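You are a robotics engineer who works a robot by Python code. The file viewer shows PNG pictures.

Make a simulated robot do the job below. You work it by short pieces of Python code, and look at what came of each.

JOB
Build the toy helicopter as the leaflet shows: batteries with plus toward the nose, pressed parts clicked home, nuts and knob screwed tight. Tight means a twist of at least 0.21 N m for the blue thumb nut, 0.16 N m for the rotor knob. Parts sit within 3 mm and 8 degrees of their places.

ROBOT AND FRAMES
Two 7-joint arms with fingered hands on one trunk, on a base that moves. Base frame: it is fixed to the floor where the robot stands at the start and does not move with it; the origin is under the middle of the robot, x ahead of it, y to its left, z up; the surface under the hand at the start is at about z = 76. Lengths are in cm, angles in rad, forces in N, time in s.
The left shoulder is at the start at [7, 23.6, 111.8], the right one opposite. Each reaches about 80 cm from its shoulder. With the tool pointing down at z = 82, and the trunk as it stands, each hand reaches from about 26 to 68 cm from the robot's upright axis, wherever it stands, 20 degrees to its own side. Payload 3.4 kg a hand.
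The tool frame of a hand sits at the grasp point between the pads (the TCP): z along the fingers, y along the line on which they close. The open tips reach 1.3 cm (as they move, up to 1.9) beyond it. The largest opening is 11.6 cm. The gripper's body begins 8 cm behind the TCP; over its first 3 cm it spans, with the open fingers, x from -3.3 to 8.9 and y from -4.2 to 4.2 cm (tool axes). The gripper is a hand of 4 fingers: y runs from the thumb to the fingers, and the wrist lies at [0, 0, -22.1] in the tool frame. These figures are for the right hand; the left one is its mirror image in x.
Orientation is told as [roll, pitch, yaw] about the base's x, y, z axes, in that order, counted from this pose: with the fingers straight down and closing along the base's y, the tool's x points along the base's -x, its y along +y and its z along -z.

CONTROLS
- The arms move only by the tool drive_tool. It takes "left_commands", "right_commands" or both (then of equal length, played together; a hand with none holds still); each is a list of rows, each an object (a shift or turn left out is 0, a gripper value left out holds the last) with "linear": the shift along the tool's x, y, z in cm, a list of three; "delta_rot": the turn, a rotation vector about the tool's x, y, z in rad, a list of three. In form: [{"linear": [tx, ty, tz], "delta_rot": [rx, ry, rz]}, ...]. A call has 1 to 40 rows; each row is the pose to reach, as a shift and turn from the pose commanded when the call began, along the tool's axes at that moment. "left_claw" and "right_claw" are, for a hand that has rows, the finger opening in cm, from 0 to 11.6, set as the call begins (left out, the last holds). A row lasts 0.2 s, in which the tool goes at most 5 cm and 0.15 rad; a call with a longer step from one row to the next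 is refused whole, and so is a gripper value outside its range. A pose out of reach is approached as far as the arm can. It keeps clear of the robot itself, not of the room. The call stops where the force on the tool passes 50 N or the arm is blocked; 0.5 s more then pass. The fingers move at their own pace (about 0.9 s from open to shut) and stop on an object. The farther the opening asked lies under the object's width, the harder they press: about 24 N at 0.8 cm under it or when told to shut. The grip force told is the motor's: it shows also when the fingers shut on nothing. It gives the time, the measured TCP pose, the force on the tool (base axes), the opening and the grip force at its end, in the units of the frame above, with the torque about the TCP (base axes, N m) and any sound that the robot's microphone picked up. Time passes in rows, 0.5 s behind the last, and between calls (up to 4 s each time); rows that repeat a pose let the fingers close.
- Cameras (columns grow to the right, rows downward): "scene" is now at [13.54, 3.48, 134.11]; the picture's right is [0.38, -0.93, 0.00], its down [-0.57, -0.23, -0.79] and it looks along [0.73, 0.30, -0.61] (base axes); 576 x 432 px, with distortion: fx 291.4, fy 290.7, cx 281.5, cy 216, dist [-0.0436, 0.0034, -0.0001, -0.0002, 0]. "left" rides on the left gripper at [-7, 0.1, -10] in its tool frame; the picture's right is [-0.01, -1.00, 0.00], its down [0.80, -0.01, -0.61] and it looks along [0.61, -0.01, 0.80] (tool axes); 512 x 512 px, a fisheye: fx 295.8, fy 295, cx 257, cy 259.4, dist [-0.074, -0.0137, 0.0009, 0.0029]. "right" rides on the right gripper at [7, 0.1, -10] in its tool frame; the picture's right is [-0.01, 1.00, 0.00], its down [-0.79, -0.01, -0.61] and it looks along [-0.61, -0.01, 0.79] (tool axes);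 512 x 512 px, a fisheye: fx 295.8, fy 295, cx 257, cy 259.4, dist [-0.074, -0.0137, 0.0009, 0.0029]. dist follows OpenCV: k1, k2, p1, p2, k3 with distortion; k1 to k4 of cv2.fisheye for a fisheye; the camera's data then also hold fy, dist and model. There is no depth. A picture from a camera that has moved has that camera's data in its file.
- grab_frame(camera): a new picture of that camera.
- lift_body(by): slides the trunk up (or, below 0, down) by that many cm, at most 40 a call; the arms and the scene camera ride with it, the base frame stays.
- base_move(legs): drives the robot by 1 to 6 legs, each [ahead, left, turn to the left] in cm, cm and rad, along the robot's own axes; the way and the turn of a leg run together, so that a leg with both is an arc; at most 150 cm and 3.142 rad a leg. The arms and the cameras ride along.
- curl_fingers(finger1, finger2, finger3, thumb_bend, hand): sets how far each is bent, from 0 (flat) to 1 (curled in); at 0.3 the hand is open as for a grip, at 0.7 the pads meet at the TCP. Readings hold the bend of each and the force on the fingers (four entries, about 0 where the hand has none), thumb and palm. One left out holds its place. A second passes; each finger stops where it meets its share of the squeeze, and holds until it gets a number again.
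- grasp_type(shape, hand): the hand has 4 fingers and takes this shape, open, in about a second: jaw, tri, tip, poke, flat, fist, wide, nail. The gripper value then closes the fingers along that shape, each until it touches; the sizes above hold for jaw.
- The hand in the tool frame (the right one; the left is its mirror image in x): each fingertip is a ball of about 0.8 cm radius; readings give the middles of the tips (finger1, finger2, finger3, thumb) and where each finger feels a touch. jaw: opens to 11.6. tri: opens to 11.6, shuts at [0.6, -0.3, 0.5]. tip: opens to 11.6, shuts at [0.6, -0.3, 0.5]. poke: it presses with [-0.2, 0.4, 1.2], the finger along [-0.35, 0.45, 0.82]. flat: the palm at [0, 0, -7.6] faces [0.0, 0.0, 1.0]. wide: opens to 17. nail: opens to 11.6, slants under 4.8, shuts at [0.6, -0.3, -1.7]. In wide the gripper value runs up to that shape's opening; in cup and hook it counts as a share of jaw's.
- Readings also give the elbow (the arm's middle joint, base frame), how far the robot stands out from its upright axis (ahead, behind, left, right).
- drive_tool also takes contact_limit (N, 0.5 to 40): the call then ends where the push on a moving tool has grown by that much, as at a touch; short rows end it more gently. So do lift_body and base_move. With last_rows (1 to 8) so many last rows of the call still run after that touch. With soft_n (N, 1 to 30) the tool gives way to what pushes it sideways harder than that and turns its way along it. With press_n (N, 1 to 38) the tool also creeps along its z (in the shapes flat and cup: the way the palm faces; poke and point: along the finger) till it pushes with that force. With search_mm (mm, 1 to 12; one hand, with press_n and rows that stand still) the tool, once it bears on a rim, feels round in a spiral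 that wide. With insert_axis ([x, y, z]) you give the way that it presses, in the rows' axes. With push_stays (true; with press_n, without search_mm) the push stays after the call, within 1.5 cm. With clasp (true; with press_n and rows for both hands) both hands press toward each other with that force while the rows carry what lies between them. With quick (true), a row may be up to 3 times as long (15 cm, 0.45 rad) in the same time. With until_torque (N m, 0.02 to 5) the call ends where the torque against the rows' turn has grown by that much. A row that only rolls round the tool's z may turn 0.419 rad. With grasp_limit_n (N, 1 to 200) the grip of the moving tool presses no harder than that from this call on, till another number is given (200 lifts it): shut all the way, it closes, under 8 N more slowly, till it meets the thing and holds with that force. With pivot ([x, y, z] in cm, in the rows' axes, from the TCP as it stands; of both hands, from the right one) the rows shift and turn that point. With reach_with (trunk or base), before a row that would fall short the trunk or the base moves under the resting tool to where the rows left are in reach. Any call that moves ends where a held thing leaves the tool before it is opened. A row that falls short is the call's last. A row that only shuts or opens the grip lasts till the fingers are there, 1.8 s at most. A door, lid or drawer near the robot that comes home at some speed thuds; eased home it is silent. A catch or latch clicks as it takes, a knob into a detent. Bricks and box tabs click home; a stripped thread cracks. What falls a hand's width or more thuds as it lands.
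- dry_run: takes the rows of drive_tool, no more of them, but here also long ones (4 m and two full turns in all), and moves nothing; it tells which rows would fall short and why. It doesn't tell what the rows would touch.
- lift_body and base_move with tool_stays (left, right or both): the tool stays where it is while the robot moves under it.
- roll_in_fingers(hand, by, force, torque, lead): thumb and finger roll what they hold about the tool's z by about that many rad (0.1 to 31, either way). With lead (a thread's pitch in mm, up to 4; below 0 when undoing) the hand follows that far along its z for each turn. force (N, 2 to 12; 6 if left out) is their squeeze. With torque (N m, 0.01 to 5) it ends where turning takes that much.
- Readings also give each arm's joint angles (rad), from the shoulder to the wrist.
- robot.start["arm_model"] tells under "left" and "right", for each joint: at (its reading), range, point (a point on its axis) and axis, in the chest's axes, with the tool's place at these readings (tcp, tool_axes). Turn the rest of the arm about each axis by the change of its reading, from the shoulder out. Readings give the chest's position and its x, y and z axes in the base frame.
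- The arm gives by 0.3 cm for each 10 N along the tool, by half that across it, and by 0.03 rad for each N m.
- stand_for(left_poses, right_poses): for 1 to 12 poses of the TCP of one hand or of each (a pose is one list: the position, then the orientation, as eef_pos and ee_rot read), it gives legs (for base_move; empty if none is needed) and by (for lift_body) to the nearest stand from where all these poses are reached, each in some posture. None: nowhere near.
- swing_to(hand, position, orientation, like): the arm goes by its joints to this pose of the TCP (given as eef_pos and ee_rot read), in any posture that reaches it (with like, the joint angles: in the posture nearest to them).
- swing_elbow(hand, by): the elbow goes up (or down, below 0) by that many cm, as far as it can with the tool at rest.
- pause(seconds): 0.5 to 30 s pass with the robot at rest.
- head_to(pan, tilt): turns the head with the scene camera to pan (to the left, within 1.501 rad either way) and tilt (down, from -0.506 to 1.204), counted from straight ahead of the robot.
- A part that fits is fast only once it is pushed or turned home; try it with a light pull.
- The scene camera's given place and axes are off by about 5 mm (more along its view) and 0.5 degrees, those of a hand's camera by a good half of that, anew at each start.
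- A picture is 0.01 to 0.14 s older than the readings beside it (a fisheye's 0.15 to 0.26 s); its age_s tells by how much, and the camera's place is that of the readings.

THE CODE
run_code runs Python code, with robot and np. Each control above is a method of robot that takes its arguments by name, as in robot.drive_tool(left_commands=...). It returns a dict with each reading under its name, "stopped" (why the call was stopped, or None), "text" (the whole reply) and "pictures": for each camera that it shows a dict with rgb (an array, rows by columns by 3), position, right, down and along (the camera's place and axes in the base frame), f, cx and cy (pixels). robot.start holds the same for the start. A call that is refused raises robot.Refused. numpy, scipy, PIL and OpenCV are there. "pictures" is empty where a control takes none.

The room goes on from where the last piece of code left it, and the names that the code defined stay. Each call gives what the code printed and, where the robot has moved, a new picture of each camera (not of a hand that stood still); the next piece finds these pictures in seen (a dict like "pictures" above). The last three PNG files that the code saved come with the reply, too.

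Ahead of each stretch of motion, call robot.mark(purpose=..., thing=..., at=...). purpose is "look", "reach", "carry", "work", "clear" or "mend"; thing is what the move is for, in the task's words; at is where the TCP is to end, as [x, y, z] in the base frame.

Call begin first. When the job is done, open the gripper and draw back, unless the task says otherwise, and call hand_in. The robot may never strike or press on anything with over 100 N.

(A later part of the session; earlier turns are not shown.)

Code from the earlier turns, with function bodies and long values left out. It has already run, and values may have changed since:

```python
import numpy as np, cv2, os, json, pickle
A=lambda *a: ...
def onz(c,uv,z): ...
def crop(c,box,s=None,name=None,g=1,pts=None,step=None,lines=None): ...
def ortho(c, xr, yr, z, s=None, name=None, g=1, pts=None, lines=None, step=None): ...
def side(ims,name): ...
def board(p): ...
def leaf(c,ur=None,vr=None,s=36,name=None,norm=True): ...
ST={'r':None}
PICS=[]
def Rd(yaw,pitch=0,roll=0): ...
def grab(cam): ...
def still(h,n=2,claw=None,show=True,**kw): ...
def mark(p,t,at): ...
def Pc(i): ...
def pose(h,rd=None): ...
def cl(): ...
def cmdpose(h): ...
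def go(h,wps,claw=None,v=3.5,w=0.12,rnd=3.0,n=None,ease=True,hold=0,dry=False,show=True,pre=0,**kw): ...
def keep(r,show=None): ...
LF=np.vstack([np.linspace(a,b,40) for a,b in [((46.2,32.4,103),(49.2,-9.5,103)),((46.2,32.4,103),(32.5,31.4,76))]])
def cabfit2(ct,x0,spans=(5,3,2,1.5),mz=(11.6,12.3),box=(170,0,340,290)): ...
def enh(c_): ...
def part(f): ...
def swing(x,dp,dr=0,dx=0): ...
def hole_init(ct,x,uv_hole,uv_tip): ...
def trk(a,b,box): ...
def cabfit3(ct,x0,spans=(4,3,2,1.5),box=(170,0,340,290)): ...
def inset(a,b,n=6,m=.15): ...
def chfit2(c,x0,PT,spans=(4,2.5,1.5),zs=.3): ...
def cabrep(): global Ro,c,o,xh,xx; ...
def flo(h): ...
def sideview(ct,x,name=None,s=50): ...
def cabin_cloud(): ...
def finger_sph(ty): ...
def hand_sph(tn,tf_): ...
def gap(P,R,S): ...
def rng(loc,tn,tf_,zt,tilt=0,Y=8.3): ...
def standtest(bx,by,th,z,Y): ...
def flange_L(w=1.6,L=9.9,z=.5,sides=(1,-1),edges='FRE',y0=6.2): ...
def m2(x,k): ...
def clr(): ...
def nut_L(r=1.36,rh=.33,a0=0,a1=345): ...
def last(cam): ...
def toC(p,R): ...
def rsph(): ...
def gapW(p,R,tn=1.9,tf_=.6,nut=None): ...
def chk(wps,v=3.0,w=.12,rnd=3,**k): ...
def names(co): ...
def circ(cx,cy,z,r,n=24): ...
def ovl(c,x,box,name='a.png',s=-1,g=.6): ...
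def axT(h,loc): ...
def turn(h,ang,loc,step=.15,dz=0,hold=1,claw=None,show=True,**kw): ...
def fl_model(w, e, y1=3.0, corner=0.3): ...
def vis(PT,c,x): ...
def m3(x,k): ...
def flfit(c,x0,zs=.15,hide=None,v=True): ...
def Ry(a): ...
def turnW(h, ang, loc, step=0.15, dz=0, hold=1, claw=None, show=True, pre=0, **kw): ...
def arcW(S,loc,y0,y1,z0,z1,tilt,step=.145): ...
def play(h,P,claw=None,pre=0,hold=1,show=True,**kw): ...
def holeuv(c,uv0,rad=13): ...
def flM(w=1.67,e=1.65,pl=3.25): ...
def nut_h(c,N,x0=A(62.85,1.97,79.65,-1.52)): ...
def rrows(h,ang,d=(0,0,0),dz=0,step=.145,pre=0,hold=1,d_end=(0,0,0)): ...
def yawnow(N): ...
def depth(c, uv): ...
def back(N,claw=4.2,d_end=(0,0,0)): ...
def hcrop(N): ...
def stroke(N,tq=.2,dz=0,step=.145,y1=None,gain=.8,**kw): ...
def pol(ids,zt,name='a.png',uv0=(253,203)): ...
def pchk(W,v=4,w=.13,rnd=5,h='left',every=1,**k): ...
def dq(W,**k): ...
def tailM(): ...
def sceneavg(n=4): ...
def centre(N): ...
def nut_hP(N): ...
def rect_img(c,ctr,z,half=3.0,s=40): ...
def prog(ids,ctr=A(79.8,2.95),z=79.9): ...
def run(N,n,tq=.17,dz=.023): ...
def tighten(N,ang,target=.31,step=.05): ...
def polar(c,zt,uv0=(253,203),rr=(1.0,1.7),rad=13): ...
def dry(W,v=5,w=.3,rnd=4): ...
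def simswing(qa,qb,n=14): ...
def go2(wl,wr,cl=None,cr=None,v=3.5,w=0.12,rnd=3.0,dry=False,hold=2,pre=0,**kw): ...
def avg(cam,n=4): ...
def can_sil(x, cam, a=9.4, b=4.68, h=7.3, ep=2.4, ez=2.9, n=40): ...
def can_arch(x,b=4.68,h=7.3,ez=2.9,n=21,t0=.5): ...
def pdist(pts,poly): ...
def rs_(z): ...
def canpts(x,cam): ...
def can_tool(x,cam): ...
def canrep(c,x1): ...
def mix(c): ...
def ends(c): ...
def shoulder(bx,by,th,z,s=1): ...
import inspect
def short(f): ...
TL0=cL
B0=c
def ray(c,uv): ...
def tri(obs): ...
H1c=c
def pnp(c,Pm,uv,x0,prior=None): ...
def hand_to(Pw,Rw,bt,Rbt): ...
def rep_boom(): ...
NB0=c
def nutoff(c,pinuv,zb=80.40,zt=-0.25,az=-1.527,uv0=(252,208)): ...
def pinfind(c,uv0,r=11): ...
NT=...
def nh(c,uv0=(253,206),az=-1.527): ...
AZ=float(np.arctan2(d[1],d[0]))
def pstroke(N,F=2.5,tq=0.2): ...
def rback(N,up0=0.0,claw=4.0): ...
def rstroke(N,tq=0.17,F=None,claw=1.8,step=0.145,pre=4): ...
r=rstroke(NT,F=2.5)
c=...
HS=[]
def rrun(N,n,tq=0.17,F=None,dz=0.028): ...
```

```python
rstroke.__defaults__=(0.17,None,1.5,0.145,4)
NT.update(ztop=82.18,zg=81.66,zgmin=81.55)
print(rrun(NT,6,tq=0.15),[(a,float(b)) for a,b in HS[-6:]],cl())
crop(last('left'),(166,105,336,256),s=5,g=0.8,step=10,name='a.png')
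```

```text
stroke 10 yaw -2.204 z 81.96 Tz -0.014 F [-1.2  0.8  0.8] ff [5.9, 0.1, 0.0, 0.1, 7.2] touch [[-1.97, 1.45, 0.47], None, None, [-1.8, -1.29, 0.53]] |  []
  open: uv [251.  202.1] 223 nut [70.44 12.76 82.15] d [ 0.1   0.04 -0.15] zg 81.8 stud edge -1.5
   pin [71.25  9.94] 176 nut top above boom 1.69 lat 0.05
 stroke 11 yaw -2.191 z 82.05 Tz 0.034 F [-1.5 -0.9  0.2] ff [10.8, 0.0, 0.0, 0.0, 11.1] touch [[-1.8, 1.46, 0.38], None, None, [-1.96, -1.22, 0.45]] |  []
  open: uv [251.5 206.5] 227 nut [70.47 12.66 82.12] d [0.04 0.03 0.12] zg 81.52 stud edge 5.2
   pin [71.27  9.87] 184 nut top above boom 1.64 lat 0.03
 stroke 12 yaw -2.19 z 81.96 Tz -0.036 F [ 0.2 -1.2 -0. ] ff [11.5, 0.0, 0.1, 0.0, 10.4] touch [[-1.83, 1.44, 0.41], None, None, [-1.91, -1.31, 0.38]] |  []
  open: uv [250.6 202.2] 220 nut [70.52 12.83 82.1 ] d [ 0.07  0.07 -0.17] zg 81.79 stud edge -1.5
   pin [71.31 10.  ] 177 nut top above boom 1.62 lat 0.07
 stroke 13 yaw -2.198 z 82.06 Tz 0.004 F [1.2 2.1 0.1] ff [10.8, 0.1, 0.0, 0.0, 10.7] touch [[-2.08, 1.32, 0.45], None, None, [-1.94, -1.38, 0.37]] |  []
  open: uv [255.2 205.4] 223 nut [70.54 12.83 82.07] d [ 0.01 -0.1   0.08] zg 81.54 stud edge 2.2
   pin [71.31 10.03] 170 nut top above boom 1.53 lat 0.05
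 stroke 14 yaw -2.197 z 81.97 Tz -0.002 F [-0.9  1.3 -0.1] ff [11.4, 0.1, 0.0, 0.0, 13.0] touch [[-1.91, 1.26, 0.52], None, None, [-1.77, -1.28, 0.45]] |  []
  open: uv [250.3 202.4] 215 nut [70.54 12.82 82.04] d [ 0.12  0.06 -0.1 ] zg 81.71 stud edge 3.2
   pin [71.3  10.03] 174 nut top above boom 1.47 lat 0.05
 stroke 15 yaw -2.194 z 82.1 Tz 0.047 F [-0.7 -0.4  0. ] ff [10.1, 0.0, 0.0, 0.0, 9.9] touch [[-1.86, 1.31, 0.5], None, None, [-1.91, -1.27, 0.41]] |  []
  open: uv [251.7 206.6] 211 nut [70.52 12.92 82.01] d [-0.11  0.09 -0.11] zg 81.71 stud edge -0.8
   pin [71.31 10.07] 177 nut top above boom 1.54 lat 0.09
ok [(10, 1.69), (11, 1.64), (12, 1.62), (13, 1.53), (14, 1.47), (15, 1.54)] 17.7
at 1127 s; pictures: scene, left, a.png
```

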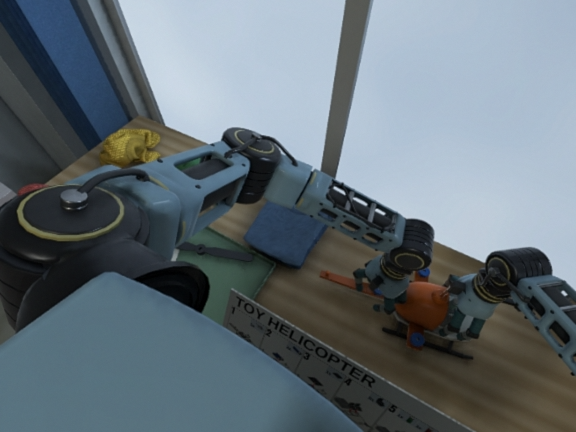

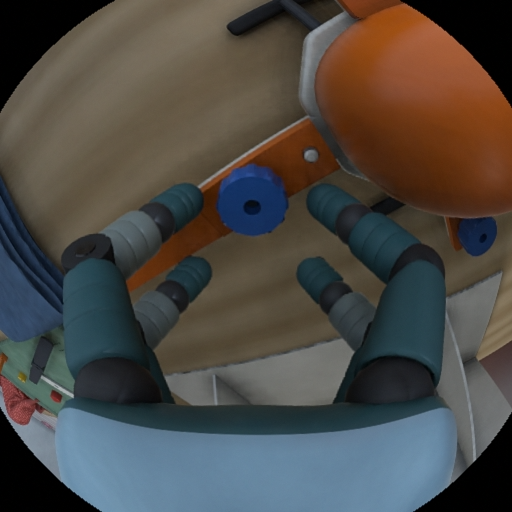

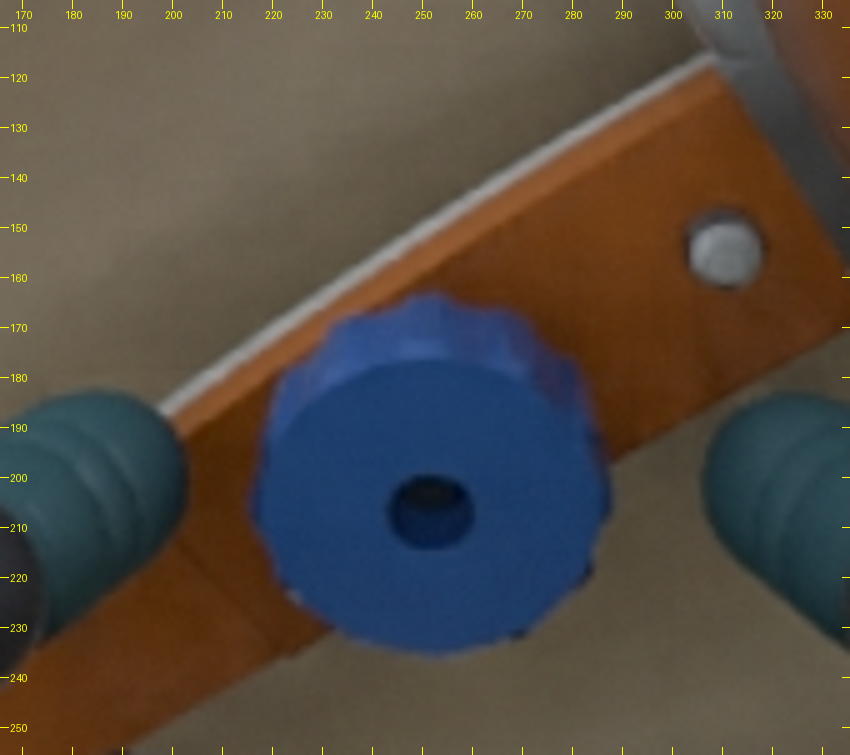

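```python
NT.update(ztop=81.98,zmin=81.93,zg=81.55,zgmin=81.52)
print(rrun(NT,4,tq=0.15),[(a,float(b)) for a,b in HS[-4:]],cl())
crop(avg('left',2),(166,105,336,256),s=5,g=0.8,step=10,name='a.png')
```

```text
stroke 16 yaw -1.328 z 81.76 Tz 0.16 F [ 0.1 -0.3  0. ] ff [10.2, 0.0, 0.0, 0.0, 10.1] touch [[-1.91, 1.33, 0.31], None, None, [-1.99, -1.28, 0.25]] | stopped in row 12 (left hand): the torque grew by the amount []
stop [(12, 1.62), (13, 1.53), (14, 1.47), (15, 1.54)] 19.0
at 1130 s; pictures: scene, left, a.png
```

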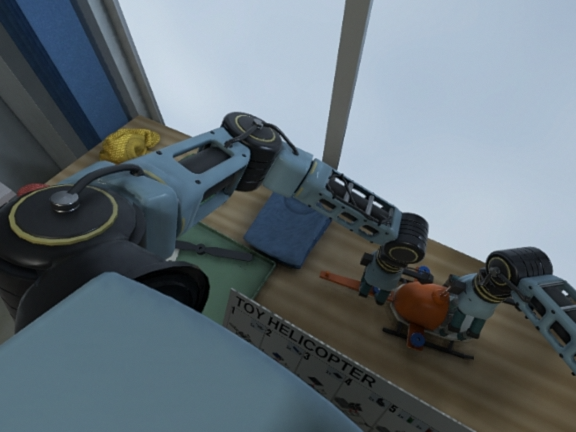

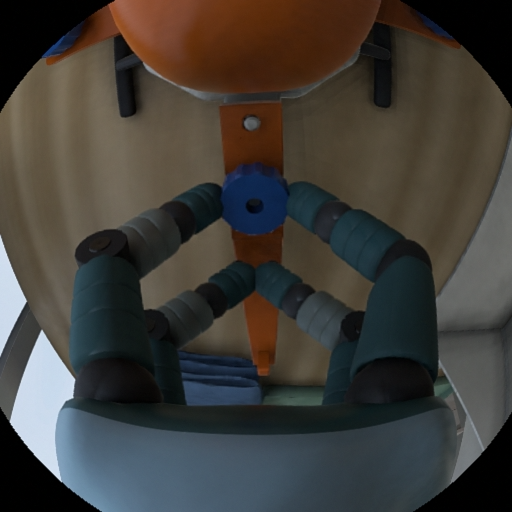

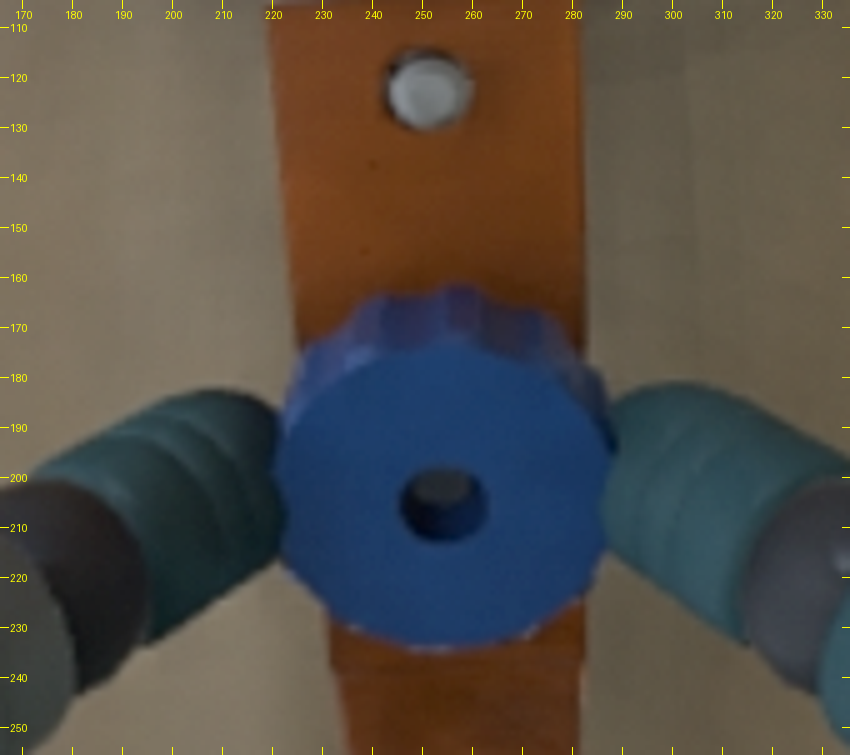

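```python
ids=tighten(NT,0.8,target=0.29)
r=ST['r'];print(r['left_wrist_torque'],r['right_wrist_torque'],r['right_force'],[l for l in r['text'].split('\n') if 'heard' in l])
side([crop(Pc(i),(196,140,316,256),s=6,g=0.7,step=10) for i in ids],'a.png')
```

```text
before 0.117 [22.6, 0.0, 0.0, 0.1, 22.6, 0.0]
t 1133.8 | base [25.26, 12.3, -0.148] chest z 126.96 | STOP: stopped in row 7 (left hand): the torque grew by the amount asked; the commanded pose is now the measured one
  left [70.37, 14.86, 81.84] [0.007, 0.021, -1.618] F [0.2, 0.4, -0.8] T [0.02, -0.03, 0.24] w 2.06 gf 23.8 ff [23.5, 0.1, 0.0, 0.0, 23.3, 0.0] tip
  right [74.9, -3.04, 81.94] [-0.004, 0.007, 1.865] F [-0.2, -0.3, -0.4] T [0.0, -0.02, -0.04] w 8.14 gf 9.8 ff [8.9, 8.9, 9.1, 0.0, 9.0, 0.0] jaw
  > left_touch: [[-1.96, 1.27, 0.47], -, -, [-1.91, -1.26, 0.31]]
  > right_touch: [[1.84, 4.45, 0.44], [-1.93, 4.72, 0.46], [-1.88, -4.51, 0.49], [1.81, -4.27, 0.56]]
(array([ 0.003, -0.029,  0.236]), array([ 0.2,  0.4, -0.8]))
[0.02, -0.03, 0.24] [0.0, -0.02, -0.04] [-0.2, -0.3, -0.4] []
at 1134 s; pictures: scene, left, a.png
```

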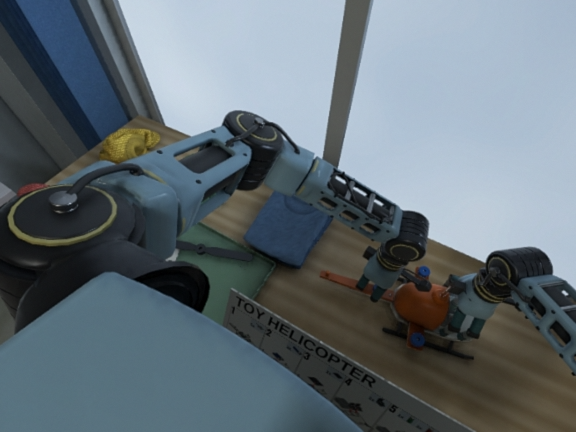

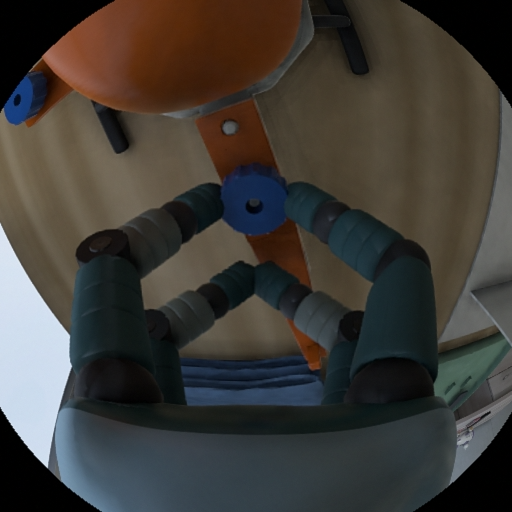

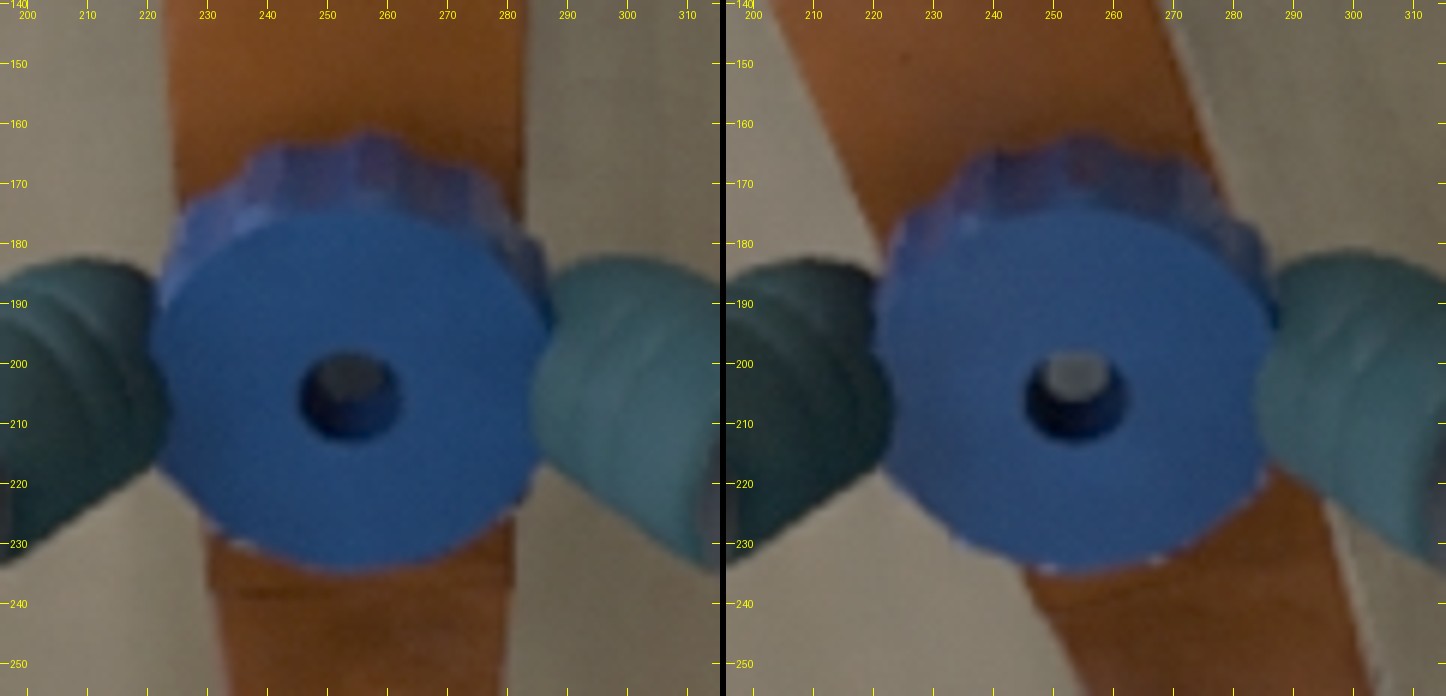

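```python
r=keep(robot.drive_tool(left_commands=rrows('left',0.13,step=0.035,hold=2),pivot=NT['loc'].tolist(),until_torque=0.1),'both')
print(axT('left',NT['loc']),[l for l in r['text'].split('\n') if 'heard' in l])
grab('left');side([crop(Pc(ids[1]),(196,140,316,256),s=6,g=0.7,step=10),crop(last('left'),(196,140,316,256),s=6,g=0.7,step=10)],'a.png')
```

```text
t 1135.5 | base [25.26, 12.3, -0.148] chest z 126.96 | STOP: stopped in row 4 (left hand): the torque grew by the amount asked; the commanded pose is now the measured one
  left [70.65, 14.96, 82.01] [0.004, 0.022, -1.712] F [0.9, 0.8, 0.1] T [-0.01, -0.03, 0.29] w 2.07 gf 23.8 ff [24.0, 0.0, 0.0, 0.0, 23.9, 0.0] tip
  right [74.9, -3.04, 81.94] [-0.003, 0.007, 1.865] F [0.8, -0.2, -0.8] T [0.0, 0.0, -0.02] w 8.14 gf 10.3 ff [9.0, 8.9, 9.0, 0.1, 9.0, 0.0] jaw
  > left_touch: [[-1.83, 1.29, 0.36], -, -, [-1.91, -1.32, 0.23]]
  > right_touch: [[1.81, 4.35, 0.51], [-1.87, 4.73, 0.52], [-1.88, -4.5, 0.51], [1.79, -4.21, 0.42]]
(array([-0.012, -0.026,  0.275]), array([0.9, 0.8, 0.1])) []
at 1135 s; pictures: scene, left, a.png
```

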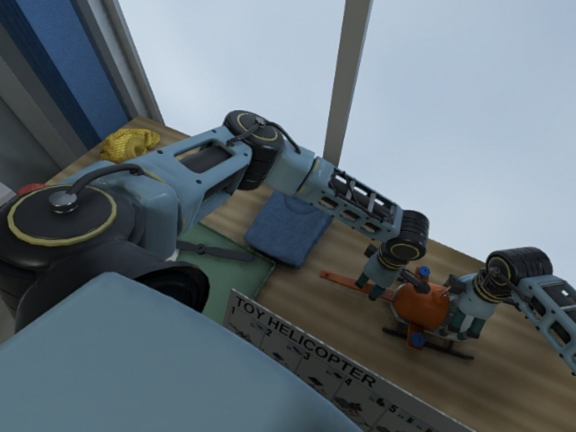

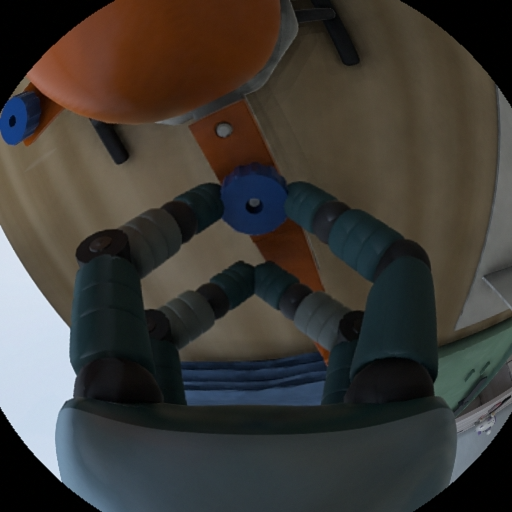

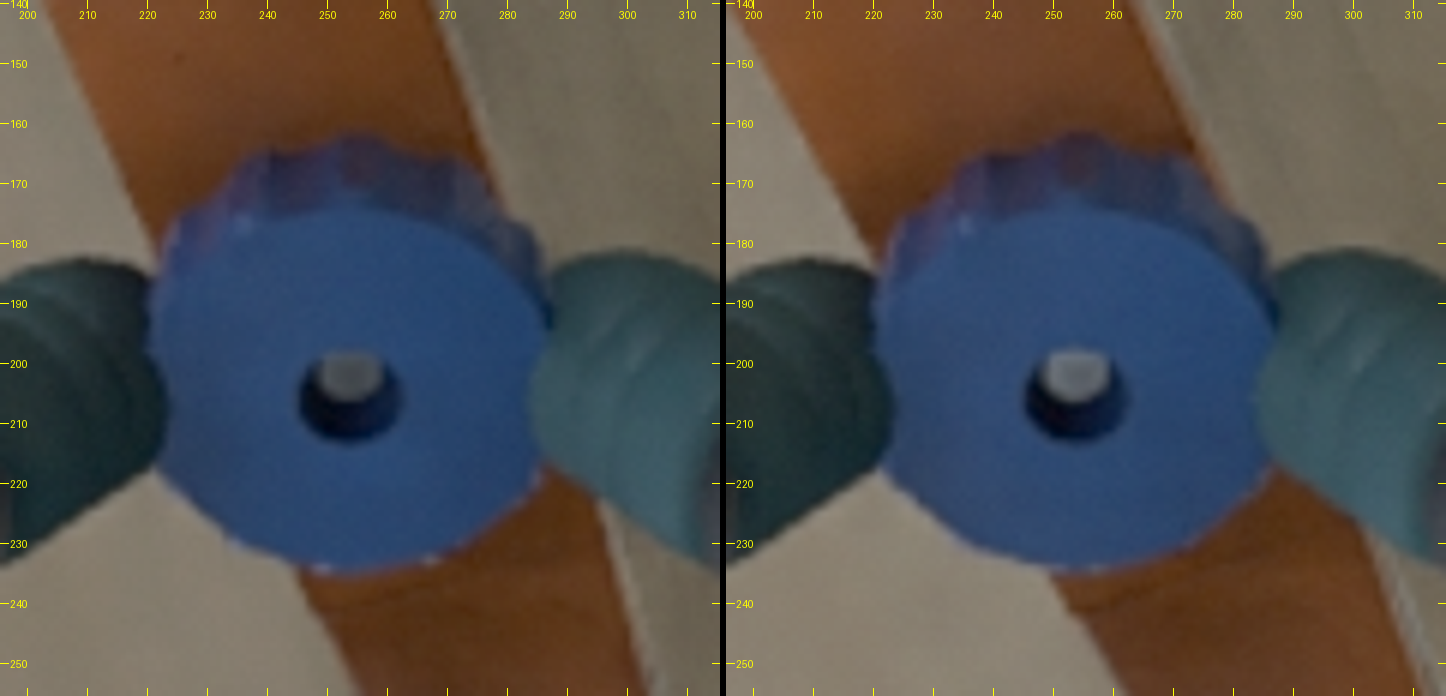

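```python
import os
print([f for f in os.listdir('.') if f.endswith('.png')][:80])
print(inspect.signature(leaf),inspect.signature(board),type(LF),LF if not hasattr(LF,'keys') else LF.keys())
for i in range(0,30):
    c_=PICS[i];rd=c_.get('rd',{});print(i,c_.get('cam'),rd.get('time_s'),rd.get('head pan, tilt'),np.round(c_['position'],0))
```

```text
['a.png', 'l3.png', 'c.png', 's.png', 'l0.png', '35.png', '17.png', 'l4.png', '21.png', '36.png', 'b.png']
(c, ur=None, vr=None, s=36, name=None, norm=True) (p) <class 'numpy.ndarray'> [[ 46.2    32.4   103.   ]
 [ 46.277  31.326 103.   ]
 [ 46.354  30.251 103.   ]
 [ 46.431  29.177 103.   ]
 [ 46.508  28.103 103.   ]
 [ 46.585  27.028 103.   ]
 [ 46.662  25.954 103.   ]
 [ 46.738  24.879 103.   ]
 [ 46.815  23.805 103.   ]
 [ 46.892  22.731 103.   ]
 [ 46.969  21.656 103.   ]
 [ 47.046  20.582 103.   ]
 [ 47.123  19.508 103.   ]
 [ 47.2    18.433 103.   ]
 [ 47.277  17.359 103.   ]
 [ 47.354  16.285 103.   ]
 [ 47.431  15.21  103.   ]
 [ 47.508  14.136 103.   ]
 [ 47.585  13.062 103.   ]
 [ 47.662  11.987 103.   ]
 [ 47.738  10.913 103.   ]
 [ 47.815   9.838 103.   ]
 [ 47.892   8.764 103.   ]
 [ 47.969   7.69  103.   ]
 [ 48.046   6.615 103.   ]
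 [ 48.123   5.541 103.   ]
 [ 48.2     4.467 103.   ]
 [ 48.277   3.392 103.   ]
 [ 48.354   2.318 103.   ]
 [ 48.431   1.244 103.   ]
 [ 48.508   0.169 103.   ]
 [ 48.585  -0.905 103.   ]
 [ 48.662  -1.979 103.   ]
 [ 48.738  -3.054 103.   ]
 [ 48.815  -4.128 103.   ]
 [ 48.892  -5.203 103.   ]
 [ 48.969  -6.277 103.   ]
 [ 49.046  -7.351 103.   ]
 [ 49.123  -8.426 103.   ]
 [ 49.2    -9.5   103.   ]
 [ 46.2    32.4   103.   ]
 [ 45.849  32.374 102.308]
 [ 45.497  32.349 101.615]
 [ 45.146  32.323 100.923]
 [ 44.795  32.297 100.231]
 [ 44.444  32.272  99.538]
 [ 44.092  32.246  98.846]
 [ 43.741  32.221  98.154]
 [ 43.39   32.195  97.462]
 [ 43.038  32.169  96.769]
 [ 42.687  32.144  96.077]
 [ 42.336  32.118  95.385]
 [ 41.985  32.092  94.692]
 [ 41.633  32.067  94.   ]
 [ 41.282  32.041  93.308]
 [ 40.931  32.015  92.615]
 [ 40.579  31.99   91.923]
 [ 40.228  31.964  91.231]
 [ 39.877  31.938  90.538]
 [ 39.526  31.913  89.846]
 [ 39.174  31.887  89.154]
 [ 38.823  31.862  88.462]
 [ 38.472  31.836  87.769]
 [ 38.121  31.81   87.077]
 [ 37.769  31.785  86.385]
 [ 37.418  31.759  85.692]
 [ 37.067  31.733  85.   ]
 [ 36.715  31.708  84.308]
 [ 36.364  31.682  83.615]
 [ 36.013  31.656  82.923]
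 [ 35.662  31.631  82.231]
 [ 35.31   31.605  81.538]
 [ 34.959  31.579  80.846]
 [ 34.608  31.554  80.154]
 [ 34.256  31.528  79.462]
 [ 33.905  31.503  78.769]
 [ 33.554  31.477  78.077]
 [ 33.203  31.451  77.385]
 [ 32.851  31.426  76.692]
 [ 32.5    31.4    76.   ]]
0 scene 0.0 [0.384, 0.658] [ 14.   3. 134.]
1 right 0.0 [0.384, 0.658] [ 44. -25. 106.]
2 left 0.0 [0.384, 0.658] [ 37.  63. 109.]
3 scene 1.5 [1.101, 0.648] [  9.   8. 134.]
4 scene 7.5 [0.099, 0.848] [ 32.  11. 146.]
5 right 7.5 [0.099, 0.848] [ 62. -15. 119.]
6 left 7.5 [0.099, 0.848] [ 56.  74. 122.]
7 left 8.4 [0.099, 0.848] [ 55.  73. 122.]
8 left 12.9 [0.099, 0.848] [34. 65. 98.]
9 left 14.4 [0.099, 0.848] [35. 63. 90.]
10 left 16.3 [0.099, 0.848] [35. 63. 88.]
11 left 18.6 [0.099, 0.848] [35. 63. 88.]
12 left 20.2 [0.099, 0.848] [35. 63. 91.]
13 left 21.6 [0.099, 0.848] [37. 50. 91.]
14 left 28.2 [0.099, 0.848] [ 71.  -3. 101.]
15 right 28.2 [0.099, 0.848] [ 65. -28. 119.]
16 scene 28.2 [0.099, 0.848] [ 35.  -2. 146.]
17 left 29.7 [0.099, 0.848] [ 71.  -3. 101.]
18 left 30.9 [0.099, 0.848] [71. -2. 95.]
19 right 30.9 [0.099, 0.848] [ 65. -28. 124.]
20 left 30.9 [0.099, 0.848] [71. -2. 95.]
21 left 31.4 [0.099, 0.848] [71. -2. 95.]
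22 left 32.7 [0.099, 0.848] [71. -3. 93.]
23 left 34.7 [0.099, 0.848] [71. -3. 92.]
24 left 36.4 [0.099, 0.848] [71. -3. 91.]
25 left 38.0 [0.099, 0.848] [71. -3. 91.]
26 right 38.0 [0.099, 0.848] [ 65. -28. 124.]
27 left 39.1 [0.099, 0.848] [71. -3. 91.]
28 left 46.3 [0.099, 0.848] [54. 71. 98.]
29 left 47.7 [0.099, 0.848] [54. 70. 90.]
at 1135 s; pictures: none, as the robot has not moved
```

View l4.png

```text
The path l4.png is not an absolute path, it should start with `/`. Maybe you meant /l4.png?
```

```python
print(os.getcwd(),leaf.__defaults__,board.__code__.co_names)
im=leaf(Pc(4),name='a.png');print(type(im))
im=leaf(Pc(16),name='b.png')
```

```text
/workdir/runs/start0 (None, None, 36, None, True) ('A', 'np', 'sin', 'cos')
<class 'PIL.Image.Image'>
at 1135 s; pictures: a.png, b.png
```

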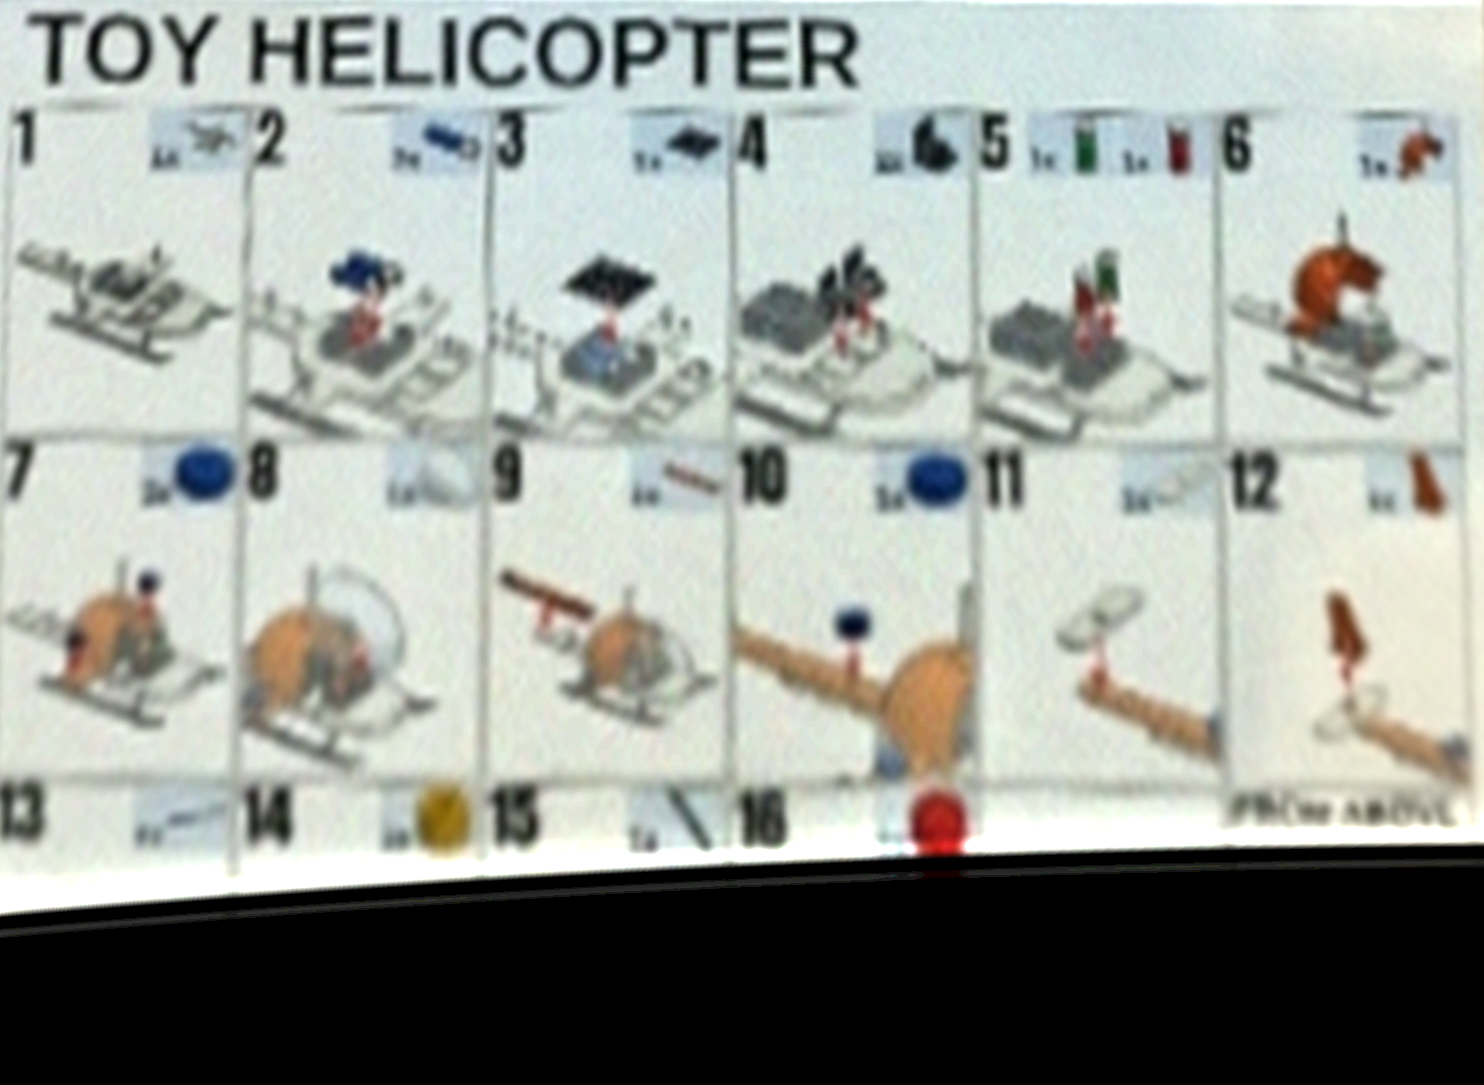

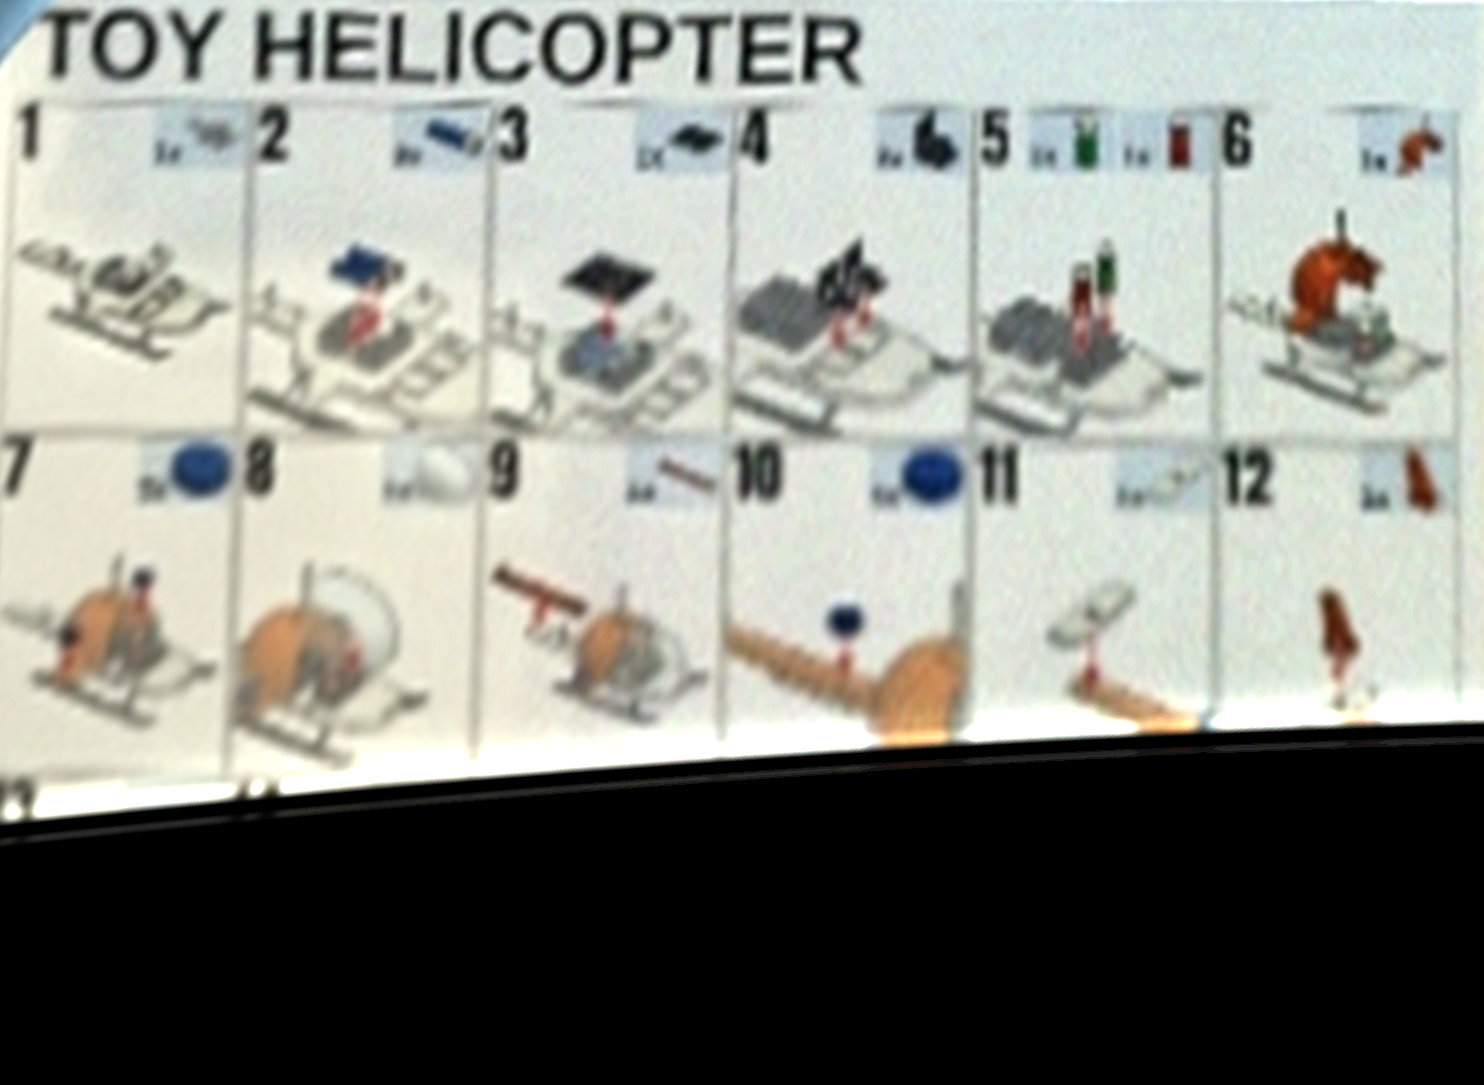

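```python
im=leaf(Pc(0),s=40);w_,h_=im.size
im.crop((0,int(h_*0.68),w_,h_)).save('a.png')
side([ortho(NB0,(40,66),(38,80),76.8,s=18,g=0.7),ortho(B0,(40,66),(38,80),76.8,s=18,g=0.7)],'b.png')
side([ortho(H1c,(24,66),(38,86),76.8,s=12,g=0.7),ortho(TL0,(24,66),(38,86),76.8,s=12,g=0.7)],'c.png')
```

```text
at 1135 s; pictures: a.png, b.png, c.png
```

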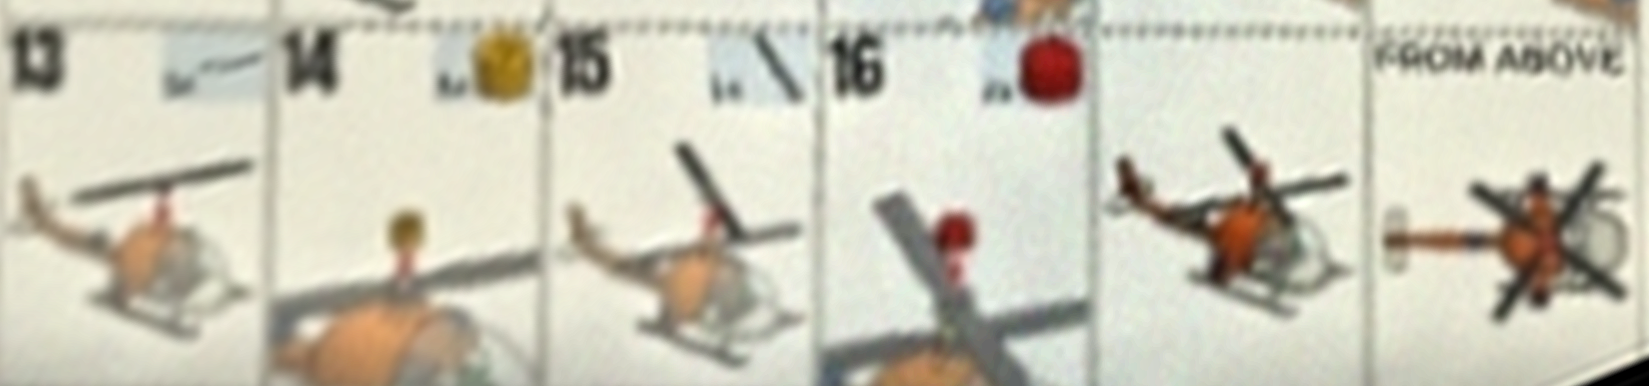

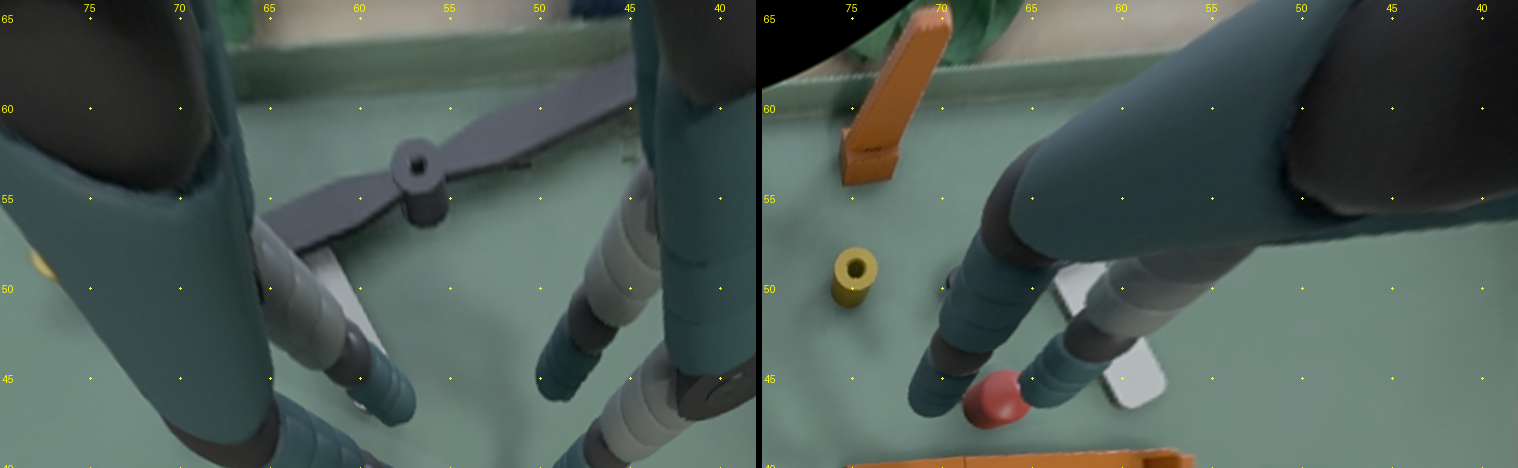

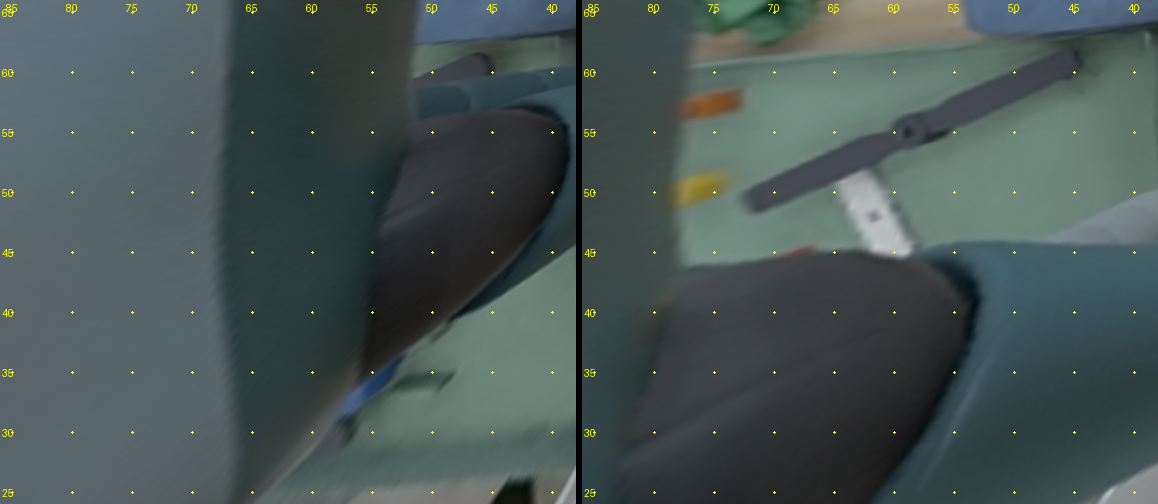

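```python
p,R=pose('left')
mark('clear','blue thumb nut',p+A([-1,3,7]))
still('left',3,claw=4.4,show=False);print(ST['r']['left_finger forces'])
p,R=cmdpose('left')
go('left',[(p+A([0,0.2,3]),Rd(-1.7)),(p+A([-1.5,4,8]),Rd(-1.45))],v=2.5,rnd=2,hold=1)
c=avg('left',4);TLb=c
mark('reach','white stabiliser',[47.7,61.3,77.6])
keep(robot.grasp_type(shape='nail',hand='left'),'left')
SB=A([47.7,61.3,76.45])
W=[(A([66,33,92]),Rd(-0.8)),(A([56,52,90]),Rd(0.1)),(SB+A([0,0,7.5]),Rd(0.45))]
pchk(W,v=4,w=0.13,rnd=4,every=2)
crop(c,(196,60,316,380),s=3,g=0.8,name='a.png')
```

```text
[0.0, 0.1, 0.0, 0.0, 0.0, 0.0]
t 1139.7 | base [25.26, 12.3, -0.148] chest z 127.13 
  left [69.13, 18.89, 89.9] [0.006, -0.002, -1.449] F [1.0, 0.3, 1.2] T [0.01, -0.03, 0.02] w 4.38 gf 0.0 ff [0.1, 0.0, 0.0, 0.0, 0.1, 0.0] tip
    tips [[-1.89, 3.04, 0.47], [1.97, 3.0, 0.49], [1.97, -3.02, 0.46], [-1.9, -3.0, 0.48]] q [1.295, 0.689, -1.716, 1.829, 1.265, -1.318, 1.466] elb [59.24, 46.94, 120.22]
  > right_touch: [[1.88, 4.42, 0.51], [-1.92, 4.7, 0.54], [-1.9, -4.51, 0.53], [1.83, -4.26, 0.48]]
t 1140.5 | base [25.26, 12.3, -0.148] chest z 127.13 
  left [69.13, 18.88, 89.89] [0.006, -0.002, -1.449] F [-0.1, -0.5, -0.6] T [-0.02, 0.0, -0.01] w 11.57 gf 0.0 ff [0.0, 0.1, 0.0, 0.0, 0.0, 0.1] nail
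    tips [[-1.9, 6.45, 0.51], [1.9, 6.48, 0.5], [1.94, -6.54, 0.52], [-1.91, -6.44, 0.55]] q [1.295, 0.689, -1.716, 1.829, 1.265, -1.318, 1.466] elb [59.39, 46.82, 120.64]
  > right_touch: [[1.83, 4.49, 0.53], [-1.94, 4.74, 0.45], [-1.88, -4.45, 0.47], [1.79, -4.24, 0.47]]
leaflet hand/arm, cabin: [(16.1, 22.3, 11.3), (14.6, 21.8, 16.5), (13.6, 21.7, 21.9), (12.1, 21.0, 27.1), (11.8, 20.6, 32.1), (13.6, 21.8, 37.5), (16.7, 24.0, 43.3), (20.8, 26.5, 49.4), (23.2, 26.5, 52.7)]
q end [ 1.15  2.06 -2.1   2.01  1.33 -0.67  2.17]
dry 17 every row is in reach
at 1141 s; pictures: scene, left, a.png
```

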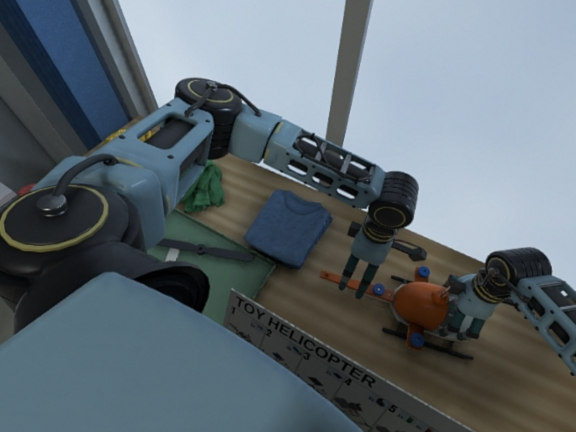

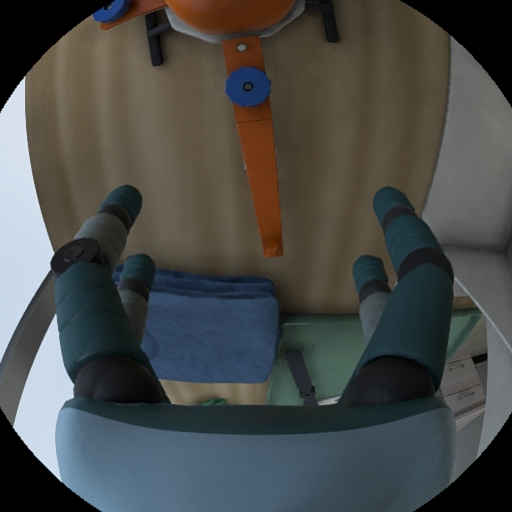

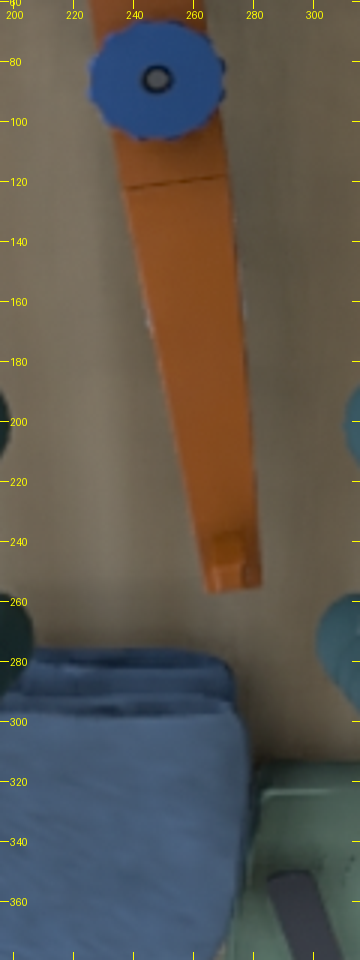

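```python
im1=crop(TLb,(252,225,292,265),s=16,g=0.8,step=5)
print('nut',onz(TLb,(247.7,86),81.9),'end',onz(TLb,(264,257),80.43),onz(TLb,(283,255),80.43),'peg base front',onz(TLb,(271.3,237),80.43),'peg top',onz(TLb,(272.3,251),82.2))
mark('reach','white stabiliser',[47.7,61.3,77.6])
go('left',W,claw=4.0,v=4,w=0.13,rnd=4,hold=2)
c=avg('left',6);S0=c
side([im1,ortho(c,(40,62),(50,72),77.0,s=30,g=0.7,step=1)],'a.png')
```

```text
nut [70.453 12.636 81.9  ] end [67.521 26.316 80.43 ] [65.986 25.9   80.43 ] peg base front [67.235 24.259 80.43 ] peg top [67.212 24.342 82.2  ]
t 1146.0 | base [25.26, 12.3, -0.148] chest z 127.06 
  left [47.81, 61.56, 84.13] [0.006, 0.007, 0.447] F [0.7, 0.1, 0.4] T [-0.04, 0.01, 0.0] w 3.94 gf 0.1 ff [0.0, 0.1, 0.0, 0.0, 0.0, 0.0] nail
    tips [[-1.9, 2.56, -1.59], [1.89, 2.59, -1.67], [1.85, -2.58, -1.6], [-1.9, -2.6, -1.55]] q [1.124, 2.065, -2.072, 2.018, 1.33, -0.681, 2.178] elb [28.9, 61.82, 130.67]
  > left_mean force: [0.27, -0.02, -0.09]
  > right_touch: [[1.79, 4.41, 0.52], [-1.88, 4.75, 0.38], [-1.9, -4.55, 0.56], [1.8, -4.19, 0.5]]
at 1146 s; pictures: scene, left, a.png
```

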